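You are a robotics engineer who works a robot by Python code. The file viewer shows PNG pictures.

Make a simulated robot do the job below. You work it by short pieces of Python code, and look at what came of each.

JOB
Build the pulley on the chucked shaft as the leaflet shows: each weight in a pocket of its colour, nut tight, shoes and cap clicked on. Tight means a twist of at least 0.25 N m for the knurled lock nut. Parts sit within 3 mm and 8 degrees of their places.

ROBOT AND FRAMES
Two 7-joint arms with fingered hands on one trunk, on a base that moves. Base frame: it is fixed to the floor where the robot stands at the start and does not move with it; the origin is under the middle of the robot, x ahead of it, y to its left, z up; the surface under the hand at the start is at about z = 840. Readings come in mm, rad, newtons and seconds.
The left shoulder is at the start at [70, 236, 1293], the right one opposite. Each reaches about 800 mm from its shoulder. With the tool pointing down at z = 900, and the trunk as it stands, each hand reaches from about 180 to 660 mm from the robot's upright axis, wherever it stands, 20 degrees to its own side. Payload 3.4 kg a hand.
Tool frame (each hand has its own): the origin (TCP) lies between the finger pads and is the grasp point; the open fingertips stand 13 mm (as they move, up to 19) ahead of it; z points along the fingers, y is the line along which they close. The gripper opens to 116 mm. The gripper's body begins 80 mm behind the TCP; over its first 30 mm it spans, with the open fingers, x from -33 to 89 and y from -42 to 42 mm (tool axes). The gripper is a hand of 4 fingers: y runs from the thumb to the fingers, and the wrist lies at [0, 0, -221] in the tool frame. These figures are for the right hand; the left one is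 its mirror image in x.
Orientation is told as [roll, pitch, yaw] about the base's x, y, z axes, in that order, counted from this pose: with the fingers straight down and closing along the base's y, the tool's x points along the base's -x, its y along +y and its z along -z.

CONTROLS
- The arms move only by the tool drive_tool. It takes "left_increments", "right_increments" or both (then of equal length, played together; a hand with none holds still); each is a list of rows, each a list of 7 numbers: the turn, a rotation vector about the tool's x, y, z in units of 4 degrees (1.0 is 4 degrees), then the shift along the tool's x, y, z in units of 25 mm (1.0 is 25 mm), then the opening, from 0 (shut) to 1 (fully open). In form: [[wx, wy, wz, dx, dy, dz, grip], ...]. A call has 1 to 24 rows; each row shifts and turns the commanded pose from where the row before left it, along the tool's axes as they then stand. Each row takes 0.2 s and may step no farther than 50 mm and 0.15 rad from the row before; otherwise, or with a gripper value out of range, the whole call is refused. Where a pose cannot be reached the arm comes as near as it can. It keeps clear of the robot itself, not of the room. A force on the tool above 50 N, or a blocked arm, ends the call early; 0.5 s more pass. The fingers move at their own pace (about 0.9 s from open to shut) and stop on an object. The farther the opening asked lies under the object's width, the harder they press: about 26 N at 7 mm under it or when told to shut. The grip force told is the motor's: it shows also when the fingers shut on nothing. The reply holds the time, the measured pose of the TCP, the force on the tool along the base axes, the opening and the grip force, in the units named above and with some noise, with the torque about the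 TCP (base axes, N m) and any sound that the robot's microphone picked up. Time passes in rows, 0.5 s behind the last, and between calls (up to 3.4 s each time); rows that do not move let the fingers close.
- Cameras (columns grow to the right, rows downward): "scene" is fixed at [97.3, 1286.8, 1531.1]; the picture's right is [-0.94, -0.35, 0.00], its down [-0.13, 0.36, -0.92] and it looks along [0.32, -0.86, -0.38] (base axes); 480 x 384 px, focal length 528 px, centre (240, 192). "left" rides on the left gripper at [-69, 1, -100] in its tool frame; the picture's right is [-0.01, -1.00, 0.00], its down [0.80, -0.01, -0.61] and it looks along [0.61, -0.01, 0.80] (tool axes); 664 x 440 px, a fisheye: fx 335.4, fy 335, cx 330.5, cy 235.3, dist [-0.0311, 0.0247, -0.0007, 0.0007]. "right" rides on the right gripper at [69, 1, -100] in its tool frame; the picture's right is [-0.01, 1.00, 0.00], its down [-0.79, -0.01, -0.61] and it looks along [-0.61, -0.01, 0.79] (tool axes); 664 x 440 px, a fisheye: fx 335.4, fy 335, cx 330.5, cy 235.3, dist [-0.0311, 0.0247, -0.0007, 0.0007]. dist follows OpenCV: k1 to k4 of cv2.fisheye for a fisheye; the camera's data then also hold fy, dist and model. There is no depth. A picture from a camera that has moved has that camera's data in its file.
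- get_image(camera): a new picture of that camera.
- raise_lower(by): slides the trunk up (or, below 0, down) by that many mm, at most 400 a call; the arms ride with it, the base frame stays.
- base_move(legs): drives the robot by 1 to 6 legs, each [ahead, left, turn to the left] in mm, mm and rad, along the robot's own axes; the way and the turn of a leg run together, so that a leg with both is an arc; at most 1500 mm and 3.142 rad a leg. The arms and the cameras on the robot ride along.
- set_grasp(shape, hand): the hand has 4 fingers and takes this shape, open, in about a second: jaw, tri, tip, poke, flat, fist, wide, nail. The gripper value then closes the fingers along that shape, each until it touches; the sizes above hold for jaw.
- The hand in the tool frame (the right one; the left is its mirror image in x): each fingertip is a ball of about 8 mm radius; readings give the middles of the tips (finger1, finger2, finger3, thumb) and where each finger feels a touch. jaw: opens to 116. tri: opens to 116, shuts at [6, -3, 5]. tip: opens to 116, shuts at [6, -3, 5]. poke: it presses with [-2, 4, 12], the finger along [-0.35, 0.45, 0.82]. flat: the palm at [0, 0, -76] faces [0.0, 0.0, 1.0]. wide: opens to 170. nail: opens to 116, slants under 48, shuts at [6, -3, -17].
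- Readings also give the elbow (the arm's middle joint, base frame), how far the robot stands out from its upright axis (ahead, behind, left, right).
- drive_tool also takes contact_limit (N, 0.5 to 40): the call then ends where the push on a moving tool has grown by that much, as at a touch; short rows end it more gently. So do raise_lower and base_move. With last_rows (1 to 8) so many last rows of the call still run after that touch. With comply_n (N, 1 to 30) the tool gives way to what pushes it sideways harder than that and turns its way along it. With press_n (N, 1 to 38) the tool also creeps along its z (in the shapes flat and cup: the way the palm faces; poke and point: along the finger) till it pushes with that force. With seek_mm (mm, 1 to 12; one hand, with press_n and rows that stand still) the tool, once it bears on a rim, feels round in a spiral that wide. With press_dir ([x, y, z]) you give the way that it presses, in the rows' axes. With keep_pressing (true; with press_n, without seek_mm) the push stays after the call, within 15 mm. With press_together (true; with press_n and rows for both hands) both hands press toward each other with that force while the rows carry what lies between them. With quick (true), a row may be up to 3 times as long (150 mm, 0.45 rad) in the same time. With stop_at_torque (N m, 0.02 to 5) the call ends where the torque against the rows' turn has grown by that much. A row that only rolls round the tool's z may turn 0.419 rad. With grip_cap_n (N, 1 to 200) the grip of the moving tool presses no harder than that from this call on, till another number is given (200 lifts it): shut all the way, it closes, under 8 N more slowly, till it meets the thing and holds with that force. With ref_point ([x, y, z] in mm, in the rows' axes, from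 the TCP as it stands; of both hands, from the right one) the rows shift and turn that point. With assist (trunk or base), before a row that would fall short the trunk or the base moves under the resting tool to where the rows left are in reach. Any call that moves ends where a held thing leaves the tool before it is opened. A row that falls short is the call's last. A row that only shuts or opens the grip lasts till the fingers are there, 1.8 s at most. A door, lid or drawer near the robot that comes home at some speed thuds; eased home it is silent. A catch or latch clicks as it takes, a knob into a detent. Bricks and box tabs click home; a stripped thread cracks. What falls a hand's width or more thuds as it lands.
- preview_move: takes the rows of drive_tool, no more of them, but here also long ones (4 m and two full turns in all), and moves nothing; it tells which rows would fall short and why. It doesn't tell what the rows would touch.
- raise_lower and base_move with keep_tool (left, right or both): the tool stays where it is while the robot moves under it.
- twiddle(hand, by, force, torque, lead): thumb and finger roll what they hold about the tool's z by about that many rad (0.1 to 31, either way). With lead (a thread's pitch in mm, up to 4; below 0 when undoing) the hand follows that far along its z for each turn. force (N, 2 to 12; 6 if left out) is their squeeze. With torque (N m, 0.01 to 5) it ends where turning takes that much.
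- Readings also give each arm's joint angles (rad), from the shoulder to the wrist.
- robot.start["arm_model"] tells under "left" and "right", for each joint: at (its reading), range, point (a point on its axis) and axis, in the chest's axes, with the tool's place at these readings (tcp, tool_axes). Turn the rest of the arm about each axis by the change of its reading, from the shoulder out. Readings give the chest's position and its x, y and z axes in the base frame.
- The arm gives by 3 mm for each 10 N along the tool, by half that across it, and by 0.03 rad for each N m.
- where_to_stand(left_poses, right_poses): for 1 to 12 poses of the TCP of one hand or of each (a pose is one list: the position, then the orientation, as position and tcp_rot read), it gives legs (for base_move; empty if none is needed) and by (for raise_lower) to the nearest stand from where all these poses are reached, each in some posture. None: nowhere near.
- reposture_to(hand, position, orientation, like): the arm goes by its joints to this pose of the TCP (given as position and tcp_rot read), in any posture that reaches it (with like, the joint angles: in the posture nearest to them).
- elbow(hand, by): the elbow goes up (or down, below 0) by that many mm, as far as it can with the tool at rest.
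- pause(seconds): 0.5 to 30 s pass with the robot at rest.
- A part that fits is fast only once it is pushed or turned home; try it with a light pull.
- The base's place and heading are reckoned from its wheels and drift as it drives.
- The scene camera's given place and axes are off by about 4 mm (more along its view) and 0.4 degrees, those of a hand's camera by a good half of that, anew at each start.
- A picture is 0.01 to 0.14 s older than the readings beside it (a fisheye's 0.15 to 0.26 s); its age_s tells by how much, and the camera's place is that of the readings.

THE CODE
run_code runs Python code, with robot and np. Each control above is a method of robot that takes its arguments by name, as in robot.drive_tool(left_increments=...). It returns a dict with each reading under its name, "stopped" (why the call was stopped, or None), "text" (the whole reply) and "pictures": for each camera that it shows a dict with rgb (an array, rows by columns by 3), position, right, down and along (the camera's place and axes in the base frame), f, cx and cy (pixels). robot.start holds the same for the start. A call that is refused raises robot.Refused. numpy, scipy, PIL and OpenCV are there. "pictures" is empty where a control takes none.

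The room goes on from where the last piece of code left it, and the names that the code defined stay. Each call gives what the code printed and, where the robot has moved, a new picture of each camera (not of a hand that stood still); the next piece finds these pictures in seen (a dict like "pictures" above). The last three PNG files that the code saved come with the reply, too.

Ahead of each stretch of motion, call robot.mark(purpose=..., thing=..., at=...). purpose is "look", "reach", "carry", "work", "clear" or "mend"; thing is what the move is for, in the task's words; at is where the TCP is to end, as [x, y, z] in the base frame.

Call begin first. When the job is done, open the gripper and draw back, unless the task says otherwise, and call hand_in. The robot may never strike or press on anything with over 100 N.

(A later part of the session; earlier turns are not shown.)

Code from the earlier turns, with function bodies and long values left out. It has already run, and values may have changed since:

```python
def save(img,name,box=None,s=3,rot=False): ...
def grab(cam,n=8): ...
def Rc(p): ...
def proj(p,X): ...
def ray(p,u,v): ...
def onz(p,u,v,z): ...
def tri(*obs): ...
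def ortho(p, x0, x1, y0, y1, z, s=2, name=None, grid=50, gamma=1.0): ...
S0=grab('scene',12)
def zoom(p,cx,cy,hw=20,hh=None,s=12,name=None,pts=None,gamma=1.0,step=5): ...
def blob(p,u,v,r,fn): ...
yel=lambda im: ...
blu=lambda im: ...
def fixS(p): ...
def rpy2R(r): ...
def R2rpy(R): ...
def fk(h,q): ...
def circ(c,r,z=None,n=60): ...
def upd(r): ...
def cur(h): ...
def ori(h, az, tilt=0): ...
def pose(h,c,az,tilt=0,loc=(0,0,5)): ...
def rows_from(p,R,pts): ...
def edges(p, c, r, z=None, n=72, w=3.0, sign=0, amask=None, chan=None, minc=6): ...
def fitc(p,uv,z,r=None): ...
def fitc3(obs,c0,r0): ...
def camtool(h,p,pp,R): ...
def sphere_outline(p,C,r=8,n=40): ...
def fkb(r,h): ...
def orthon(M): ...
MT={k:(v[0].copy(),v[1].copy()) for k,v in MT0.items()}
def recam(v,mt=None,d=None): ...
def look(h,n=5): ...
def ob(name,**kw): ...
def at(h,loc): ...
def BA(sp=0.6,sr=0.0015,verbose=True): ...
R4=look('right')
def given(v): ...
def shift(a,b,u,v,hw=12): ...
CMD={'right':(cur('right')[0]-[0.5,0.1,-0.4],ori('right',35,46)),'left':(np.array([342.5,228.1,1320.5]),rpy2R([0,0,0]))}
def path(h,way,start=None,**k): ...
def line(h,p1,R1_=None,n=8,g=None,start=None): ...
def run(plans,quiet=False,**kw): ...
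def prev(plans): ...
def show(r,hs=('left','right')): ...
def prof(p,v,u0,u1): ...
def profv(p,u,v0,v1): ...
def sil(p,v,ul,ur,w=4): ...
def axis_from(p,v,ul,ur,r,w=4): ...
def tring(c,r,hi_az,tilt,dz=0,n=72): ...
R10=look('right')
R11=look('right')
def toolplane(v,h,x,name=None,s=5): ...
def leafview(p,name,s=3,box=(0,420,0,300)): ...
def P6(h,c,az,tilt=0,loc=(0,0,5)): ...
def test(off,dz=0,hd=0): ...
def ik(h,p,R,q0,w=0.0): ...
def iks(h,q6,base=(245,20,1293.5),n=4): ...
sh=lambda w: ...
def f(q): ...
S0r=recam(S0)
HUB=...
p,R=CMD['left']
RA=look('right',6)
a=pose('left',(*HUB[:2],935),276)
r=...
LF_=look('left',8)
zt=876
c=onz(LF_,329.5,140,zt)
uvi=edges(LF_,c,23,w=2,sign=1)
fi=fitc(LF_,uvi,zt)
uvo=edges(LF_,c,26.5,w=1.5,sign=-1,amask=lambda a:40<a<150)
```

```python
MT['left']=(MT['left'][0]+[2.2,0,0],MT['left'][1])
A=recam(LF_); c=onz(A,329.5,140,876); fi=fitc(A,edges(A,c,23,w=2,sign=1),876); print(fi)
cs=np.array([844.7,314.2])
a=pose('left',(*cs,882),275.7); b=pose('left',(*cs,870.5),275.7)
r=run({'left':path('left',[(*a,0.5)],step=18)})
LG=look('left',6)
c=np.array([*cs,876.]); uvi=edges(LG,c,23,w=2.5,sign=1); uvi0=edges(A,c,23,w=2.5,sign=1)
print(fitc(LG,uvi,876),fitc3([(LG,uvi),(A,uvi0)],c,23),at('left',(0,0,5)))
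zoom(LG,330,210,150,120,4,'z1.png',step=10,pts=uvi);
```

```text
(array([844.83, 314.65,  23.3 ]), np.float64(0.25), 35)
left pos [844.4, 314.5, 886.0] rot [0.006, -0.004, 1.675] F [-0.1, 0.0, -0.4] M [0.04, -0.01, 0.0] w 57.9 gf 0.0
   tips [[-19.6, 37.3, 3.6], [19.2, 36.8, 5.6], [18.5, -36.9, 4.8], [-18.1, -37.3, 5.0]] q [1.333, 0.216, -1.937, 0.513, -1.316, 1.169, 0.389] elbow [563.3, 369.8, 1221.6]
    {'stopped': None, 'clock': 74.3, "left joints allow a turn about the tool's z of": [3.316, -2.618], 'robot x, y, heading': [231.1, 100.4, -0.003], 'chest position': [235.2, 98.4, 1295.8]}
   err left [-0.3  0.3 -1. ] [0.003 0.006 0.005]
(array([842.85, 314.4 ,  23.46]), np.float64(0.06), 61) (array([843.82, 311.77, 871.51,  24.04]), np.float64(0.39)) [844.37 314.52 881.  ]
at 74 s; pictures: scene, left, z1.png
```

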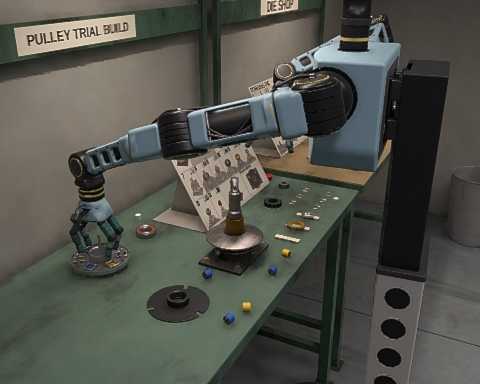

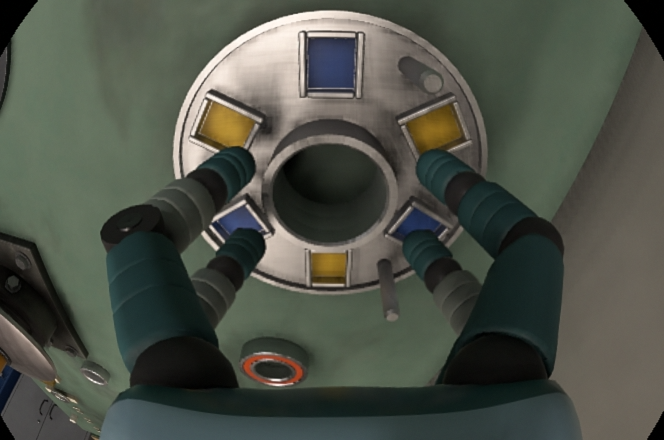

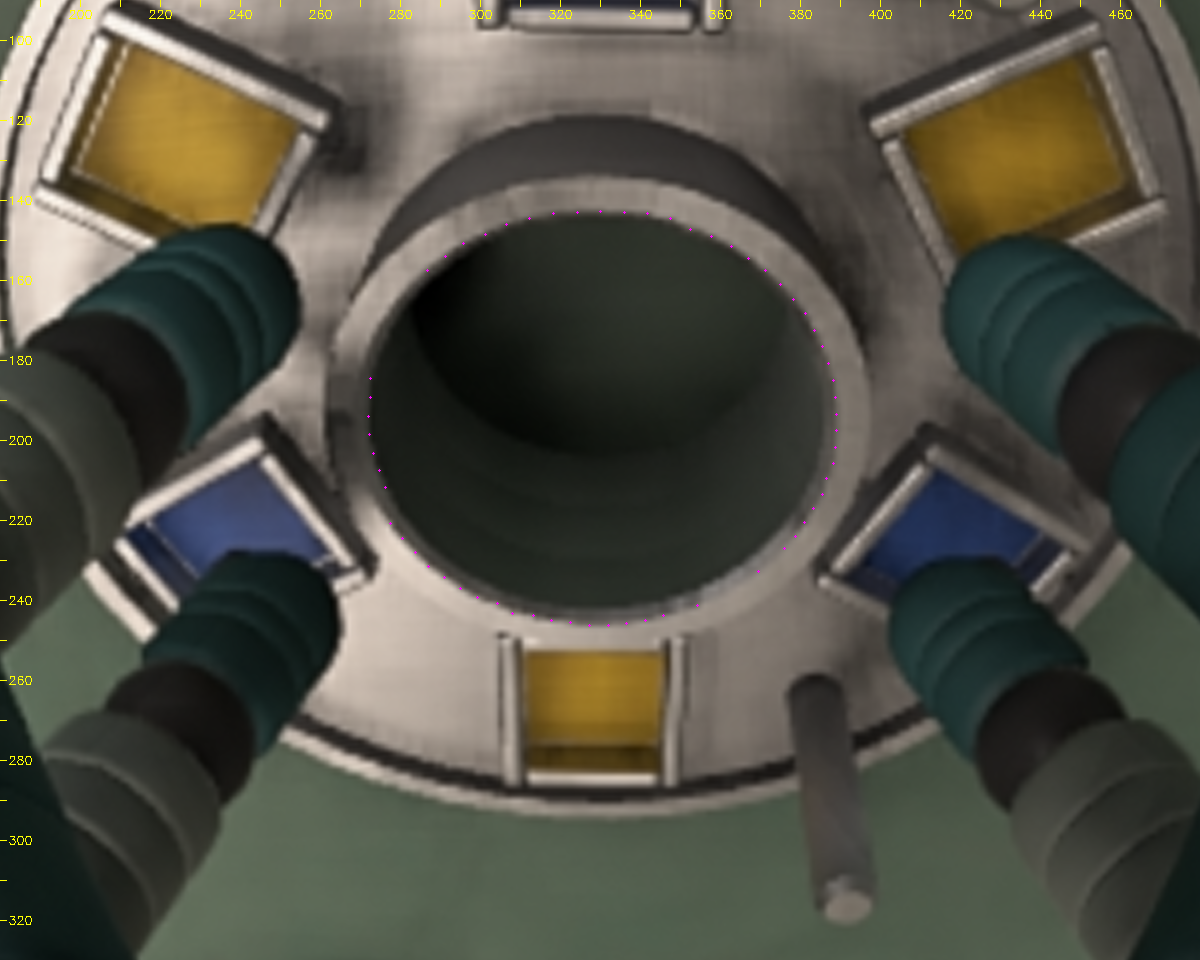

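```python
p,R=CMD['left']
p1=p+[-1.4,0,-3]
pts=line('left',p1,n=1); pts+=line('left',p1+[0,0,-9],n=8,start=pts[-1][:2])
r=run({'left':pts},contact_limit=2.5); print(at('left',(0,0,5)))
p,R=cur('left'); pc=CMD['left'][0]+[0,0,0.4]; R=CMD['left'][1]
r=run({'left':[(pc,R,0.5),(pc,R,0.2),(pc,R,0.2),(pc,R,0.2)]},grip_cap_n=200); print(at('left',(0,0,5)))
LH=look('left',6); zoom(LH,330,210,150,120,4,'z1.png',step=10);
```

```text
left pos [843.6, 313.3, 874.7] rot [0.006, -0.004, 1.672] F [0.3, 0.8, -0.2] M [0.02, 0.01, 0.01] w 58.0 gf 0.1
   tips [[-19.6, 37.3, 3.6], [19.2, 36.8, 5.6], [18.5, -36.9, 4.8], [-18.1, -37.3, 5.0]] q [1.307, 0.195, -1.936, 0.473, -1.318, 1.155, 0.374] elbow [561.8, 360.6, 1215.0]
    {'stopped': None, 'clock': 77.4, "left joints allow a turn about the tool's z of": [3.316, -2.618], 'robot x, y, heading': [231.1, 100.4, -0.003], 'chest position': [235.0, 98.6, 1295.8]}
   err left [ 0.3 -0.9 -0.3] [0.003 0.006 0.002]
[843.57 313.32 869.7 ]
left pos [843.7, 313.0, 874.2] rot [0.008, -0.001, 1.672] F [-1.4, 0.2, 0.1] M [-0.06, 0.08, -0.04] w 38.3 gf 26.0
   tips [[-19.9, 26.2, 4.8], [19.5, 26.5, 4.0], [19.6, -25.9, 4.2], [-19.6, -24.0, 2.3]] q [1.304, 0.19, -1.932, 0.463, -1.314, 1.159, 0.365] elbow [562.6, 360.7, 1213.3]
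    {'stopped': None, 'clock': 79.6, 'left_mean force': [-0.49, 0.0, -0.17], 'left_touch': [[-15.1, 22.9, 4.2], [14.8, 23.5, 3.6], [15.5, -23.0, 4.4], [-16.4, -21.0, 2.9]], 'right_mean force': [-0.06, 0.06, 0.1], "left joints allow a turn about the tool's z of": [3.316, -2.618], 'robot x, y, heading': [231.1, 100.4, -0.003], 'chest position': [235.4, 98.6, 1295.8]}
   err left [ 0.4 -1.2 -1.2] [0.    0.008 0.002]
[843.66 313.   869.2 ]
at 80 s; pictures: scene, left, z1.png
```

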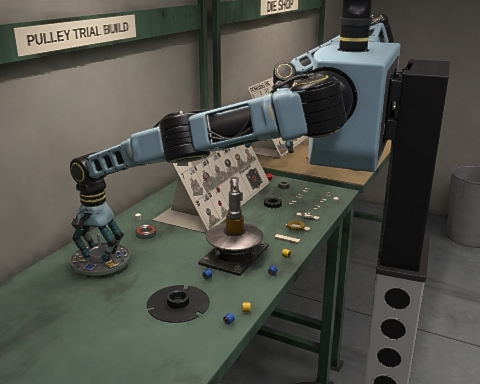

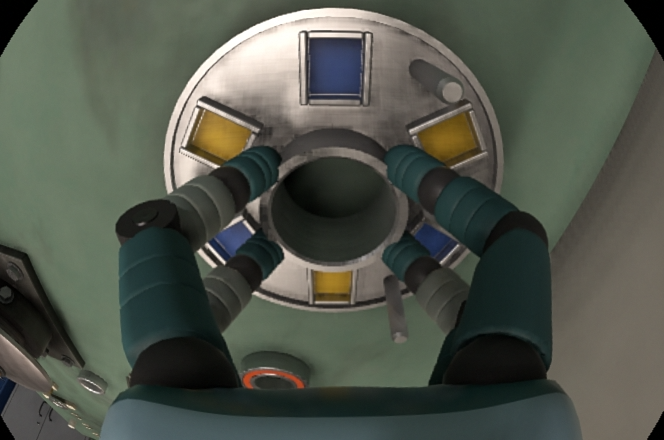

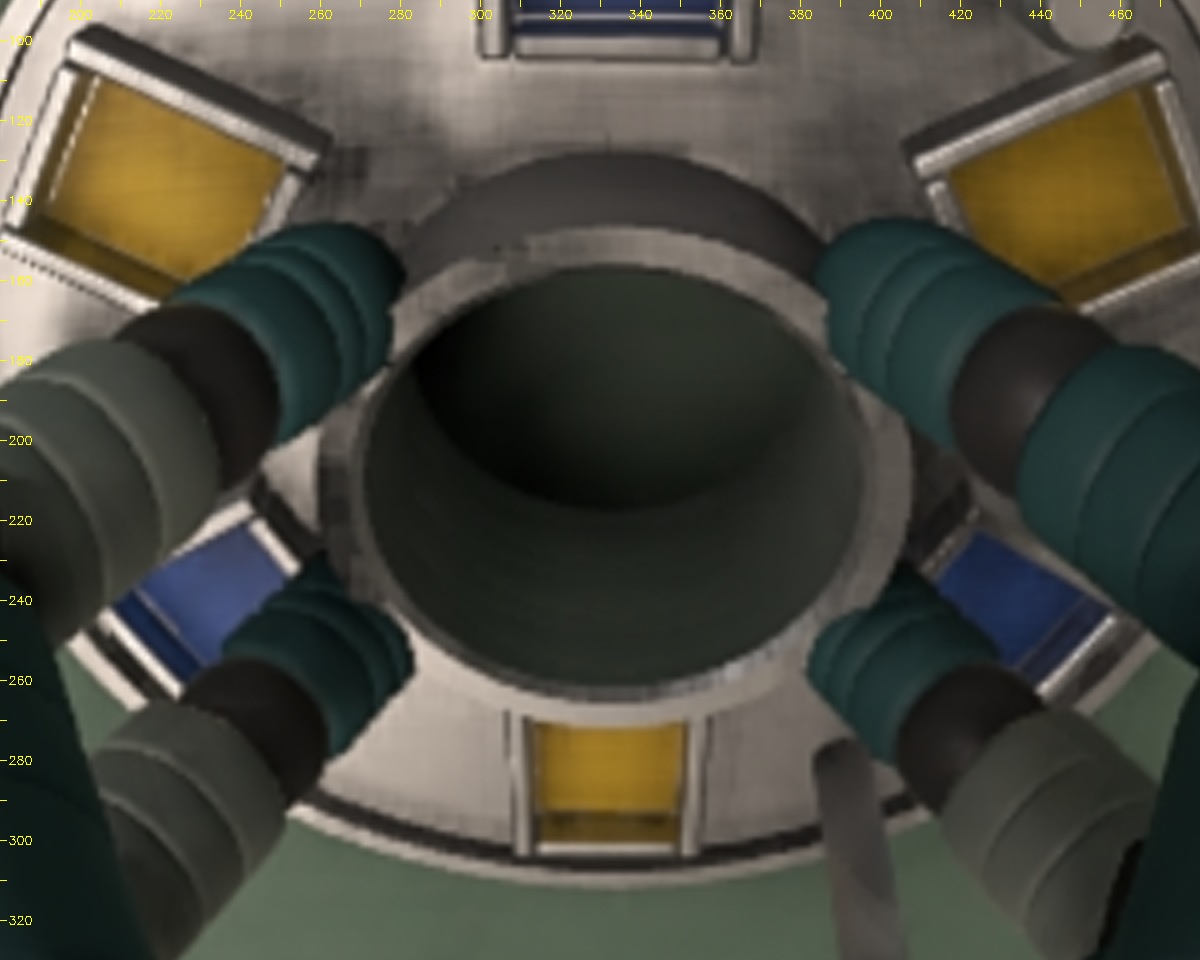

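```python
def tool_fit(v,h,uv,z):
    p=dict(v); t,M=MT[h]; p['position']=t*[1,1,-1]; Mm=M*[1,1,-1]; p['right'],p['down'],p['along']=Mm
    return fitc(p,uv,-z)
c=np.array([843.5,313.5,873.]); uvi=edges(LH,c,23.4,w=2.5,sign=1)
for z in (-1,1,3): print(z,tool_fit(LH,'left',uvi,z))
p,R=CMD['left']
robot.mark(purpose='carry',thing='movable sheave',at=[539.4,156.6,984])
r=run({'left':path('left',[(p+[-2,-1,40],R)],step=10)}); print(at('left',(0,0,5)))
LI=look('left',6); print([shift(LH,LI,u,v).round(1) for u,v in[(335,152),(333,266),(335,100),(452,92)]])
```

```text
-1 (array([-0.3 , -0.09, 22.87]), np.float64(0.14), 70)
1 (array([ 1.03, -0.12, 23.33]), np.float64(0.15), 70)
3 (array([ 2.37, -0.16, 23.78]), np.float64(0.15), 70)
left pos [841.2, 312.3, 916.4] rot [0.007, -0.003, 1.673] F [-0.2, 0.9, -5.2] M [0.01, 0.01, 0.03] w 38.0 gf 25.8
   tips [[-19.9, 26.2, 4.8], [19.5, 26.5, 4.0], [19.6, -25.9, 4.2], [-19.1, -23.7, 2.9]] q [1.426, 0.319, -1.948, 0.735, -1.344, 1.19, 0.497] elbow [566.6, 397.7, 1249.7]
    {'stopped': None, 'clock': 82.3, 'left_touch': [[-15.0, 22.6, 5.0], [14.5, 24.1, 4.2], [14.5, -22.5, 3.9], [-16.1, -20.8, 4.1]], "left joints allow a turn about the tool's z of": [3.491, -2.443], 'robot x, y, heading': [231.1, 100.4, -0.003], 'chest position': [237.3, 99.7, 1295.9]}
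   err left [-0.1 -0.9  1. ] [0.002 0.007 0.003]
[841.16 312.31 911.4 ]
Traceback (most recent call last):
  File "code52", line 10, in <module>
    LI=look('left',6); print([shift(LH,LI,u,v).round(1) for u,v in[(335,152),(333,266),(335,100),(452,92)]])
                              ~~~~~^^^^^^^^^^^
  File "code19", line 9, in shift
    return np.array([i-8+f(*m[j,i-1:i+2]),j-8+f(*m[j-1:j+2,i])])
                         ~^^^^^^^^^^^^^^^
TypeError: shift.<locals>.<lambda>() missing 3 required positional arguments: 'a', 'b', and 'c'
at 82 s; pictures: scene, left
```

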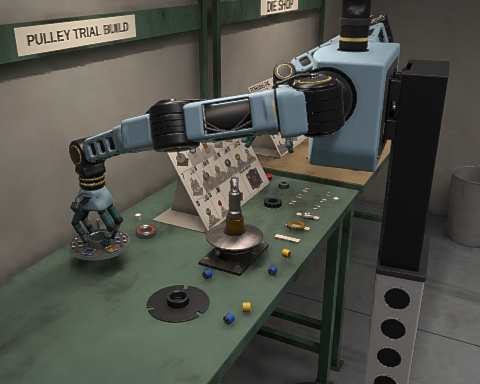

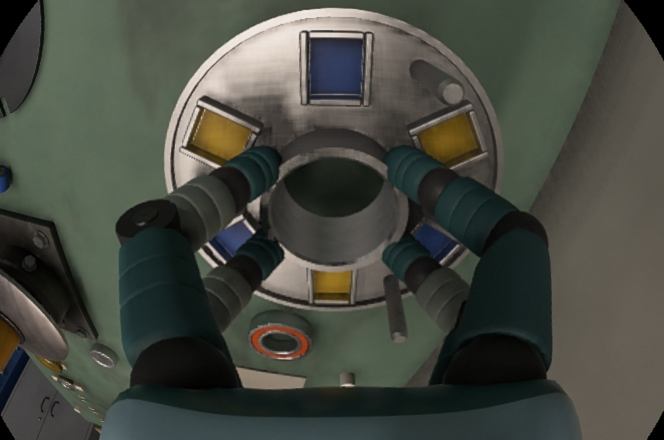

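```python
a=pose('left',(815,295,1125),272)
r=run({'left':path('left',[a],step=30)})
LJ=look('left',8); zoom(LJ,330,340,110,50,7,'z1.png',step=10,gamma=0.8);
print([onz(LJ,u,v,845).round() for u,v in [(330,315),(330,380),(240,380),(420,380)]])
```

```text
left pos [815.2, 294.8, 1130.6] rot [-0.001, -0.002, 1.604] F [0.3, 0.2, -5.7] M [-0.02, -0.02, 0.04] w 37.8 gf 26.3
   tips [[-19.9, 26.2, 4.8], [19.5, 26.5, 4.0], [19.6, -25.9, 4.2], [-18.4, -24.8, 3.3]] q [1.876, 0.51, -1.904, 1.173, -1.26, 1.51, 0.641] elbow [548.1, 445.3, 1364.9]
    {'stopped': None, 'clock': 84.8, 'left_touch': [[-15.1, 23.3, 4.5], [14.9, 23.7, 4.0], [15.3, -23.2, 3.8], [-16.4, -20.8, 4.0]], "left joints allow a turn about the tool's z of": [3.665, -2.443], 'robot x, y, heading': [231.1, 100.4, -0.003], 'chest position': [237.2, 99.8, 1295.5]}
   err left [ 0.2 -0.2  0.6] [ 0.002 -0.001 -0.002]
[array([ 832., -114.,  845.]), array([ 843., -370.,  845.]), array([ 618., -399.,  845.]), array([1070., -380.,  845.])]
at 85 s; pictures: scene, left, z1.png
```

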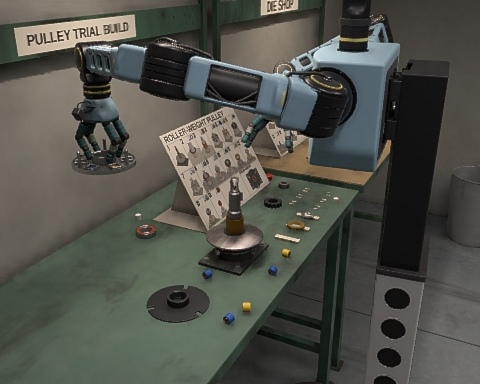

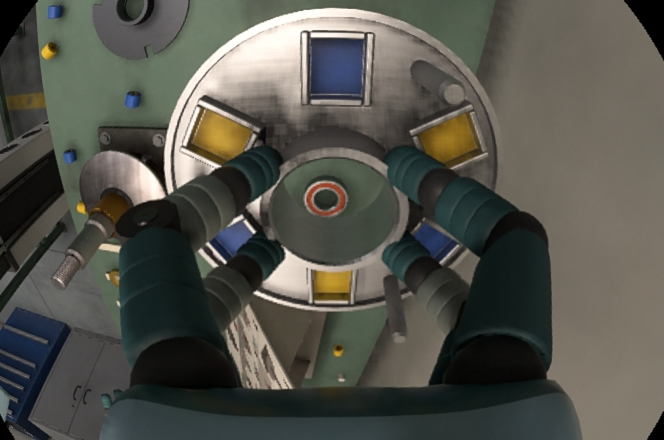

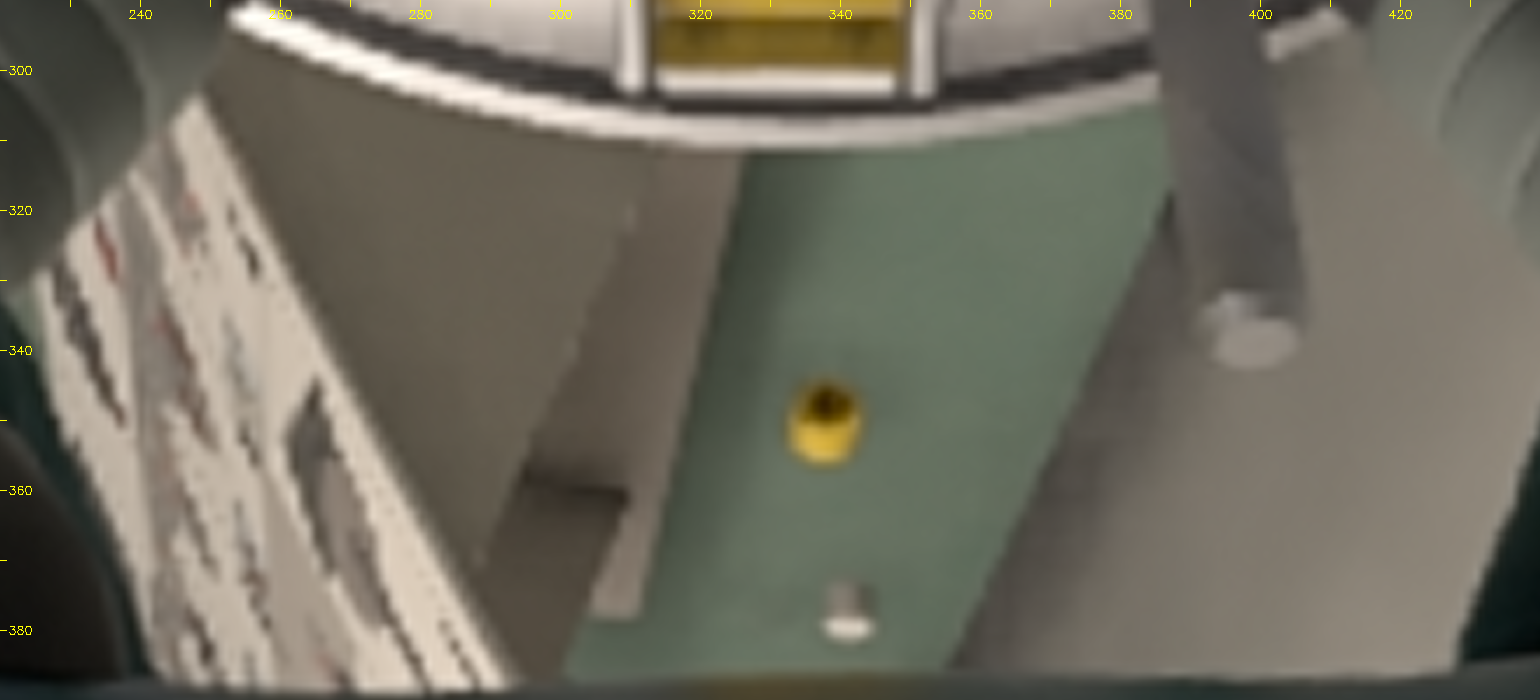

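```python
print('y3',onz(LJ,337.7,350.3,851).round(1),'shoe',onz(LJ,341.2,379.5,858).round(1),onz(LJ,341.2,374.5,841).round(1))
print('stand',[onz(LJ,u,v,843).round().tolist() for u,v in[(326.5,312),(310.8,378),(309.5,361.5),(311,312)]],'back edge',[onz(LJ,u,v,841).round().tolist() for u,v in[(386,320),(356,384),(497,30)]])
SH=np.array([539.4,156.6])
LSV=(0.5,0,35)
a=pose('left',(*SH,1072),264,0,LSV)
r=run({'left':path('left',[(*pose('left',(640,215,1088),268,0,LSV),),a],step=32)}); print(at('left',LSV))
LK=look('left',6); RA=look('right',8)
zoom(LK,330,190,110,100,5,'z1.png',gamma=0.8,step=10); zoom(RA,333,275,80,50,7,'z2.png',gamma=0.7);
```

```text
y3 [ 852.5 -223.8  851. ] shoe [ 867.7 -341.8  858. ] [ 868.5 -347.6  841. ]
stand [[825.0, -108.0, 843.0], [797.0, -366.0, 843.0], [794.0, -286.0, 843.0], [797.0, -110.0, 843.0]] back edge [[939.0, -132.0, 841.0], [909.0, -398.0, 841.0], [1009.0, 379.0, 841.0]]
left pos [538.6, 157.2, 1107.5] rot [0.005, 0.002, 1.463] F [0.2, 0.1, -5.5] M [0.01, -0.01, 0.01] w 37.8 gf 25.8
   tips [[-19.9, 26.2, 4.8], [19.5, 26.5, 4.0], [19.6, -25.9, 4.2], [-18.4, -24.8, 3.3]] q [2.026, 0.548, -1.834, 2.272, -1.276, 1.314, 1.525] elbow [527.4, 457.5, 1399.4]
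    {'stopped': None, 'clock': 88.9, 'left_touch': [[-14.6, 23.1, 4.0], [14.9, 23.3, 3.9], [15.3, -23.2, 4.6], [-16.3, -20.7, 4.5]], "left joints allow a turn about the tool's z of": [4.538, -2.443], 'robot x, y, heading': [231.1, 100.4, -0.003], 'chest position': [236.2, 97.4, 1295.4]}
   err left [-0.9  0.1  0.5] [-0.001  0.005 -0.003]
[ 538.36  156.65 1072.5 ]
at 89 s; pictures: scene, left, z1.png, z2.png
```

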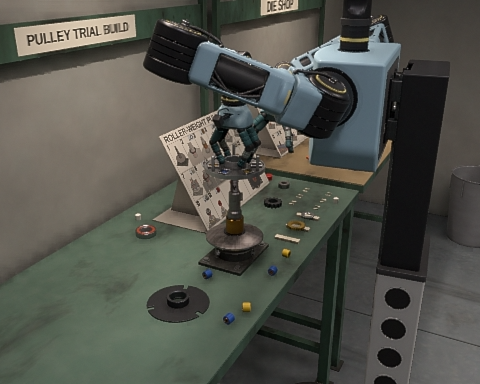

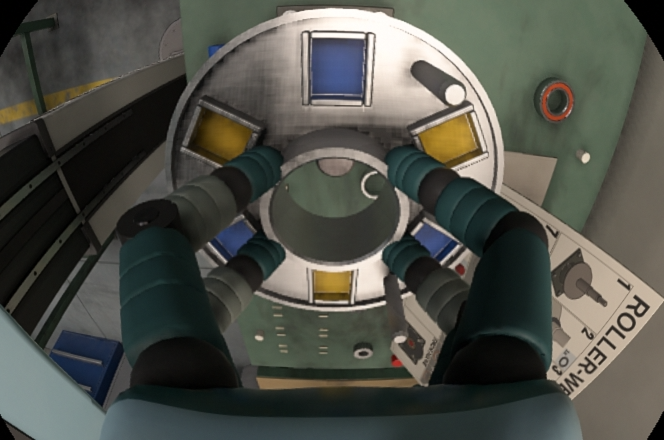

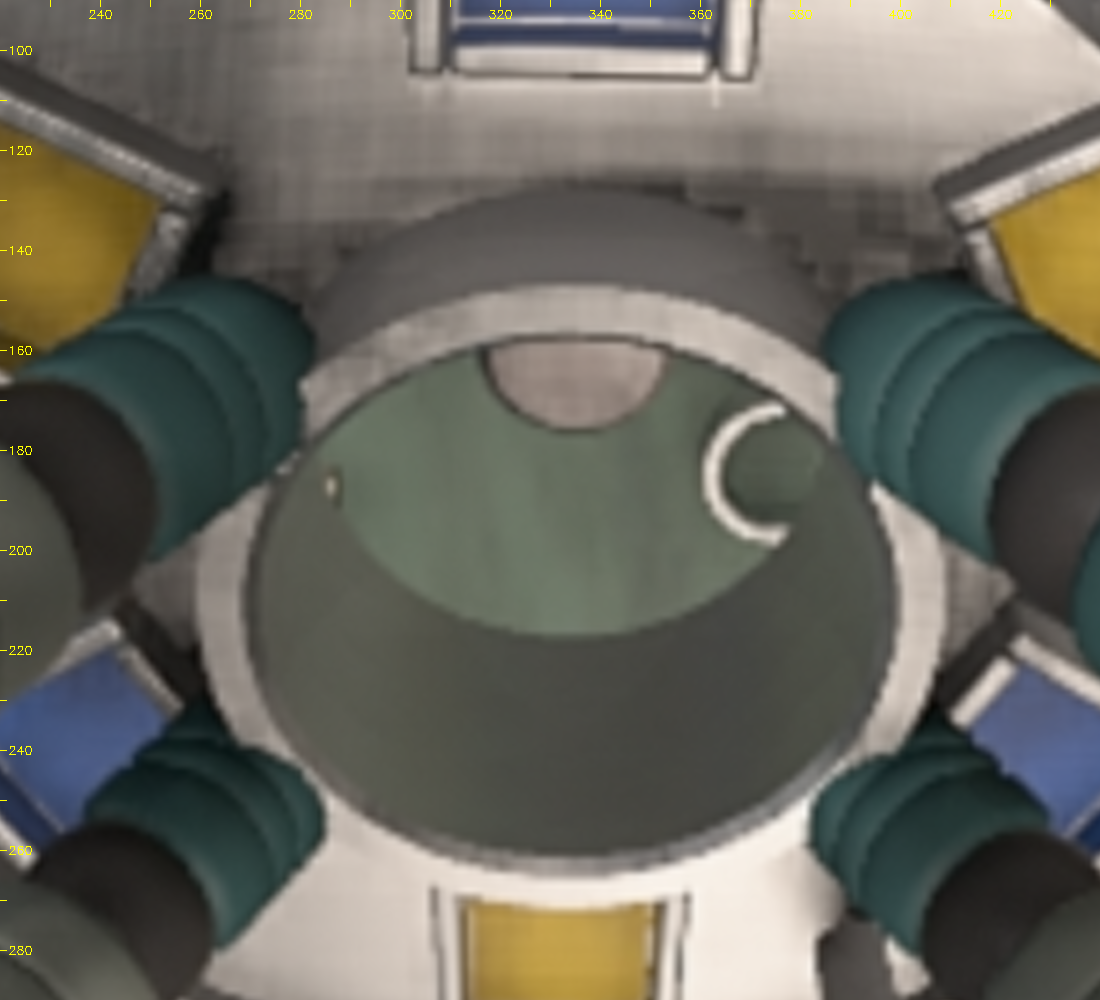

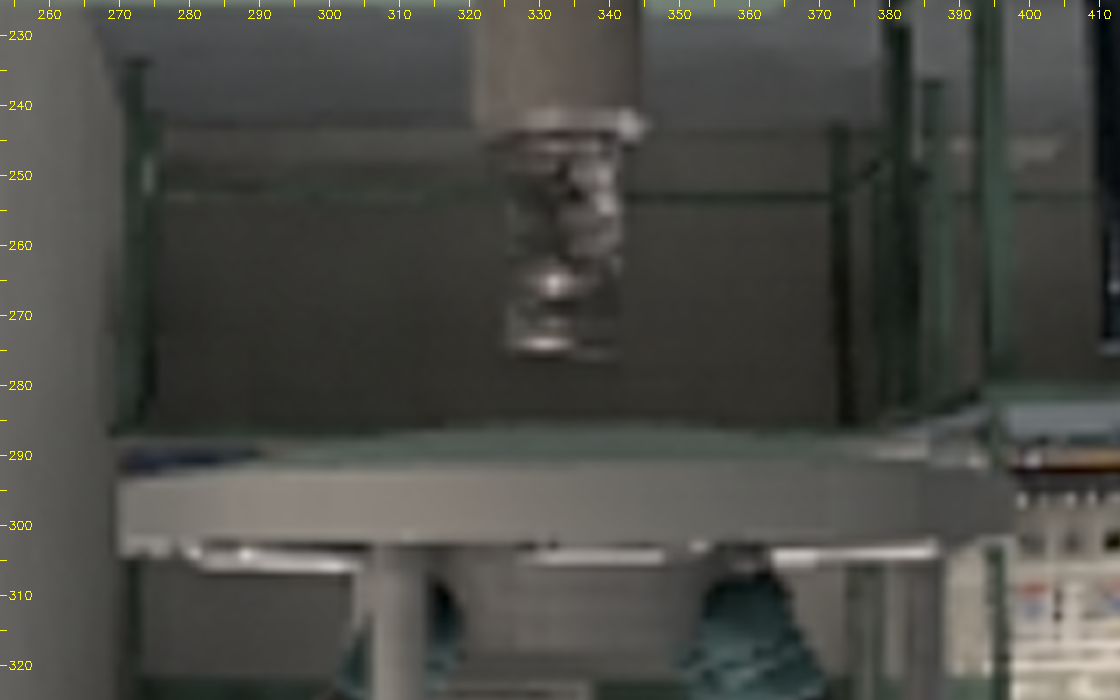

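```python
p,R=CMD['left']
r=run({'left':path('left',[(np.array([p[0]+0.5,p[1],997.5]),R)],step=16)}); print(at('left',LSV))
LK=look('left',6); RA=look('right',8)
zoom(LK,330,230,110,110,4,'z1.png',gamma=0.8,step=10); zoom(RA,333,190,80,50,8,'z2.png',gamma=0.7);
```

```text
left pos [539.8, 157.0, 996.8] rot [0.005, 0.002, 1.463] F [-0.3, 0.4, -5.2] M [0.01, 0.01, 0.03] w 38.2 gf 25.9
   tips [[-19.9, 26.2, 4.8], [18.8, 25.9, 3.6], [19.6, -25.9, 4.2], [-18.4, -24.8, 3.3]] q [1.831, 0.452, -2.066, 2.236, -1.613, 1.127, 1.625] elbow [554.3, 434.2, 1352.4]
    {'stopped': None, 'clock': 91.4, 'left_touch': [[-14.4, 22.7, 4.5], [15.0, 22.6, 3.9], [16.3, -23.3, 3.7], [-16.5, -21.9, 4.0]], "left joints allow a turn about the tool's z of": [4.538, -1.396], 'robot x, y, heading': [231.1, 100.4, -0.003], 'chest position': [235.2, 97.5, 1296.3]}
   err left [-0.2 -0.1 -0.7] [-0.001  0.005 -0.003]
[539.56 156.45 961.8 ]
at 91 s; pictures: scene, left, z1.png, z2.png
```

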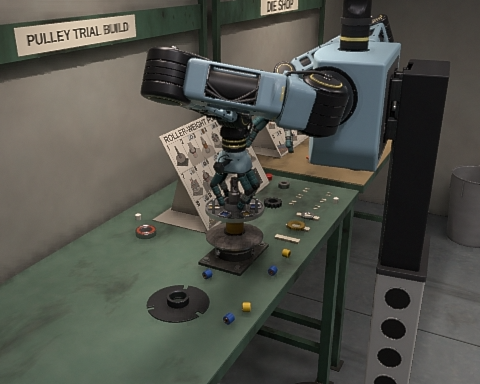

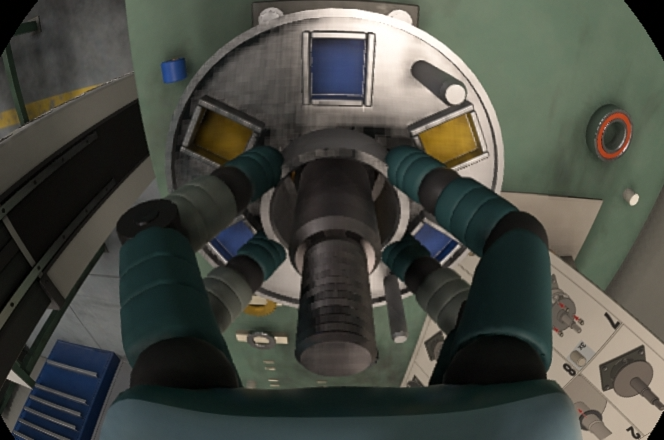

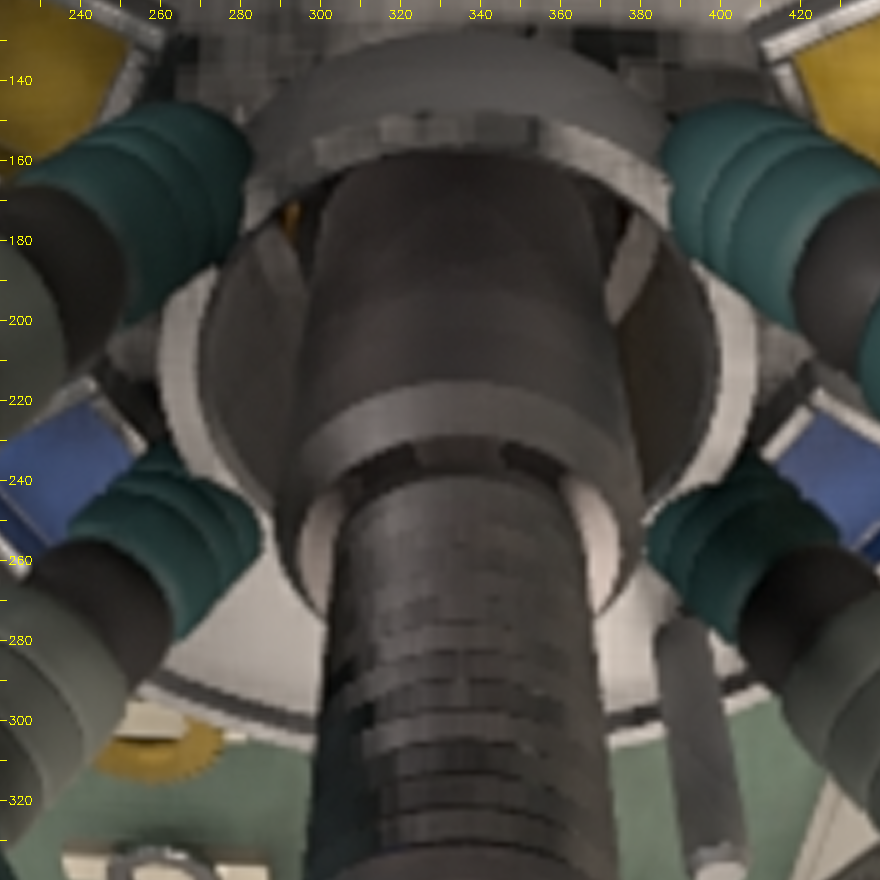

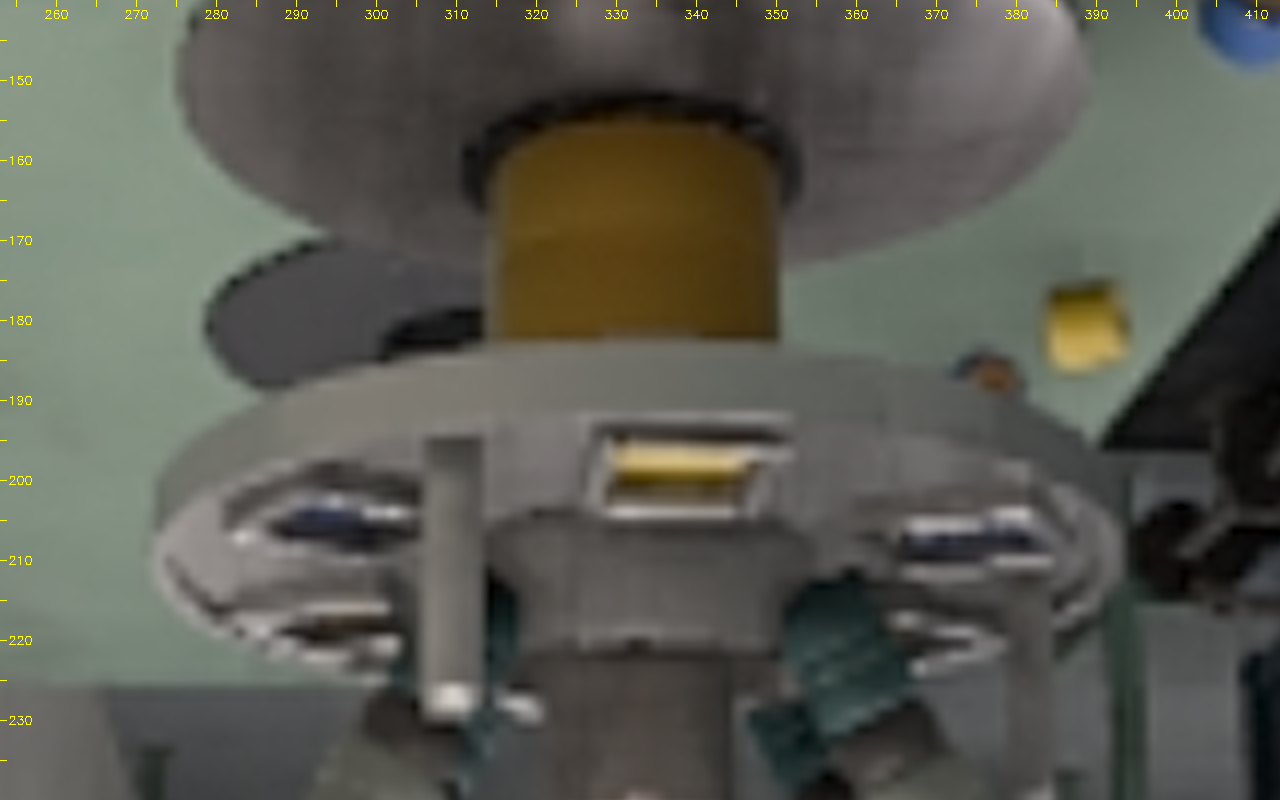

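```python
p,R=cur('left')
c=np.array([539.4,156.6,1018.]); uv=edges(LK,c,15,w=2,amask=lambda a:20<a<150,minc=2)
for z in (-23,-21,-19): print('step',z,tool_fit(LK,'left',uv,z))
c=np.array([539.4,156.6,1058.]); uv2=edges(LK,c,8.3,w=2.5,amask=lambda a:200<a<330,minc=2)
for z in (-63,-61,-59): print('top',z,tool_fit(LK,'left',uv2,z))
zoom(LK,335,290,70,95,5,'z1.png',gamma=0.7,step=10,pts=np.vstack([uv,uv2]));
```

```text
step -23 (array([-0.3 , -0.3 , 14.32]), np.float64(0.05), 24)
step -21 (array([ 1.4 , -0.35, 14.68]), np.float64(0.05), 24)
step -19 (array([ 3.11, -0.4 , 15.04]), np.float64(0.05), 24)
top -63 (array([-4.7 , -0.25,  8.33]), np.float64(0.06), 23)
top -61 (array([5.07, 0.82, 4.86]), np.float64(1.13), 23)
top -59 (array([8.73, 0.78, 5.09]), np.float64(1.2), 23)
at 91 s; pictures: z1.png
```

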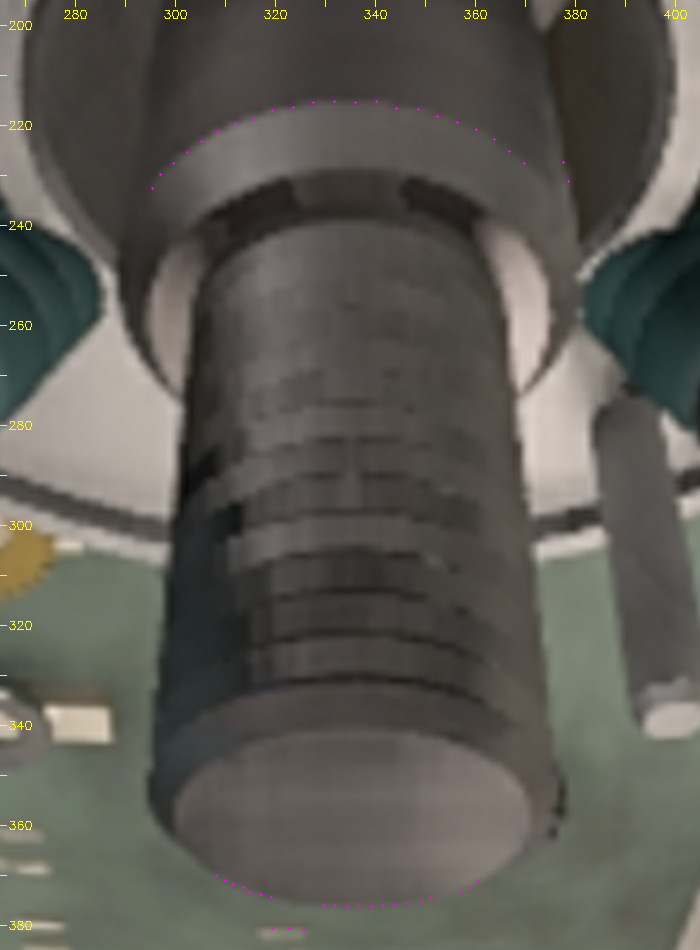

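```python
p,R=CMD['left']
p1=p+[0.3,-0.7,-4]
pts=line('left',p1,n=1); pts+=line('left',[p1[0],p1[1],982.0],n=8,start=pts[-1][:2])
r=run({'left':pts},contact_limit=4); print(at('left',LSV))
LK=look('left',6); RA=look('right',8)
zoom(LK,330,230,110,110,4,'z1.png',gamma=0.8,step=10); zoom(RA,333,225,70,70,7,'z2.png',gamma=0.7);
```

```text
left pos [538.6, 155.3, 982.5] rot [0.005, 0.0, 1.463] F [-0.1, -0.1, -4.8] M [0.01, 0.06, 0.01] w 38.1 gf 25.7
   tips [[-19.9, 26.2, 4.8], [18.8, 25.9, 3.6], [19.6, -25.9, 4.2], [-18.4, -24.8, 3.3]] q [1.799, 0.435, -2.091, 2.217, -1.655, 1.108, 1.635] elbow [556.6, 427.2, 1341.9]
    {'stopped': None, 'clock': 93.9, 'left_touch': [[-15.0, 21.3, 4.0], [15.5, 21.6, 2.9], [15.3, -23.2, 4.0], [-16.0, -21.9, 4.1]], "left joints allow a turn about the tool's z of": [4.538, -1.396], 'robot x, y, heading': [231.1, 100.4, -0.003], 'chest position': [235.1, 97.6, 1296.3]}
   err left [-1.7 -1.1  0.5] [ 0.001  0.005 -0.003]
[538.37 154.82 947.5 ]
at 94 s; pictures: scene, left, z1.png, z2.png
```

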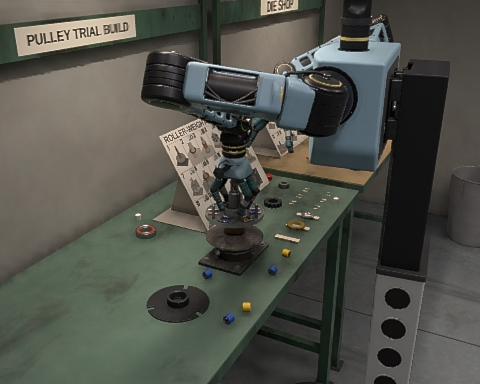

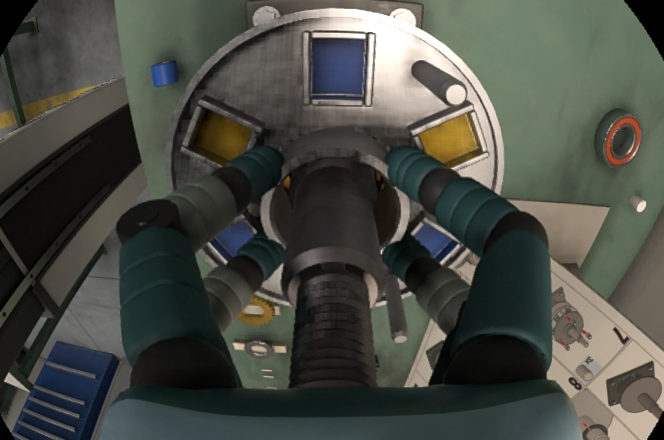

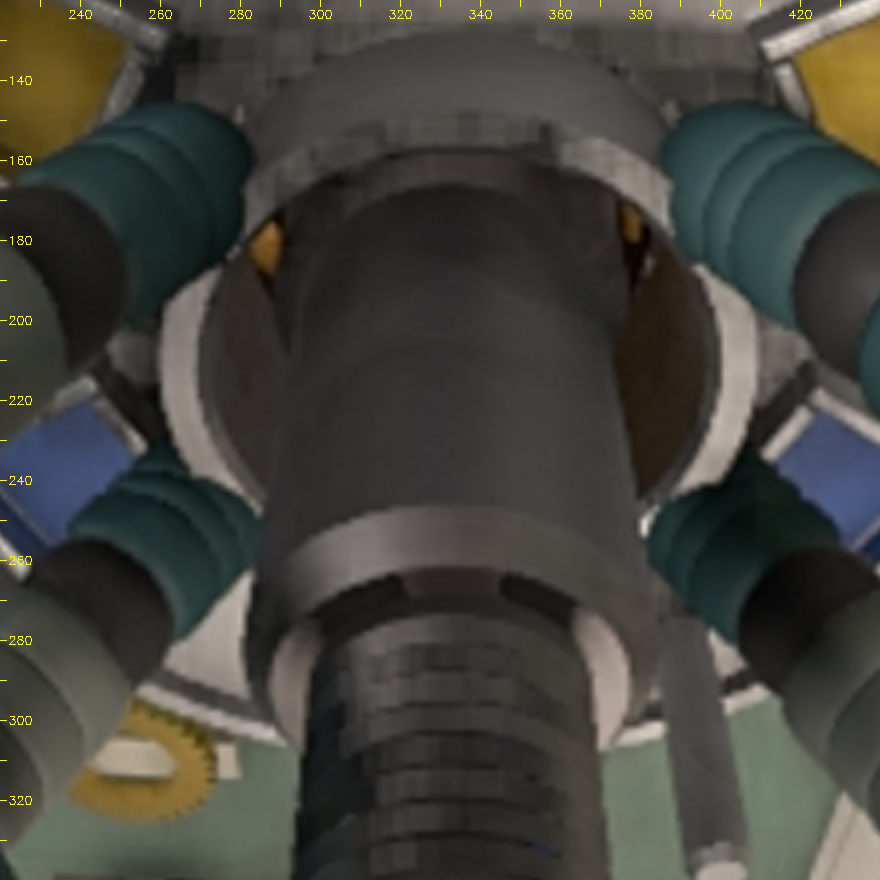

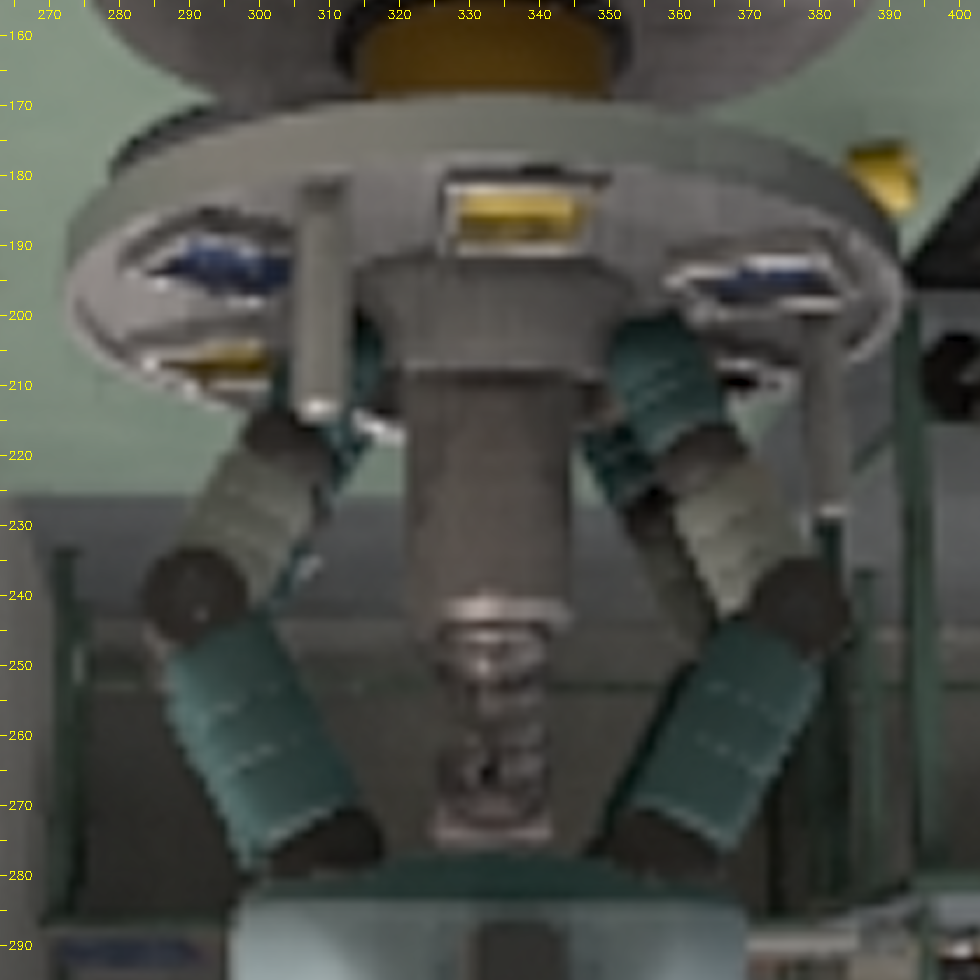

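```python
p,R=CMD['left']
robot.mark(purpose='clear',thing='movable sheave',at=list(p+[0,0,100]))
r=run({'left':[(p,R,0.30),(p,R,0.34),(p,R,0.38),(p,R,0.46),(p,R,0.46)]}); print(r['text'][-150:])
LK=look('left',6); RA=look('right',8)
zoom(RA,333,185,70,60,7,'z2.png',gamma=0.7);
```

```text
left pos [539.0, 155.7, 982.5] rot [0.005, 0.002, 1.463] F [-0.9, 0.1, 0.3] M [-0.05, 0.04, 0.0] w 52.1 gf 0.1
   tips [[-19.4, 34.3, 4.2], [18.6, 34.2, 4.0], [18.8, -33.8, 3.7], [-17.3, -34.0, 3.6]] q [1.798, 0.438, -2.091, 2.215, -1.655, 1.108, 1.632] elbow [556.6, 425.4, 1340.6]
    {'stopped': None, 'clock': 95.4, 'left_mean force': [-0.34, 0.04, -2.24], 'right_mean force': [0.02, 0.0, -0.07], "left joints allow a turn about the tool's z of": [4.538, -1.396], 'robot x, y, heading': [231.1, 100.4, -0.003], 'chest position': [234.7, 98.2, 1297.1]}
   err left [-1.3 -0.7  0.5] [-0.001  0.005 -0.003]
 [384.0, 263.0, 397.0, 578.0]
chest position: [234.7, 98.2, 1297.1]
chest axes: [[1.0, 0.0013, -0.0019], [-0.0013, 1.0, 0.001], [0.0019, -0.001, 1.0]]
at 95 s; pictures: scene, left, z2.png
```

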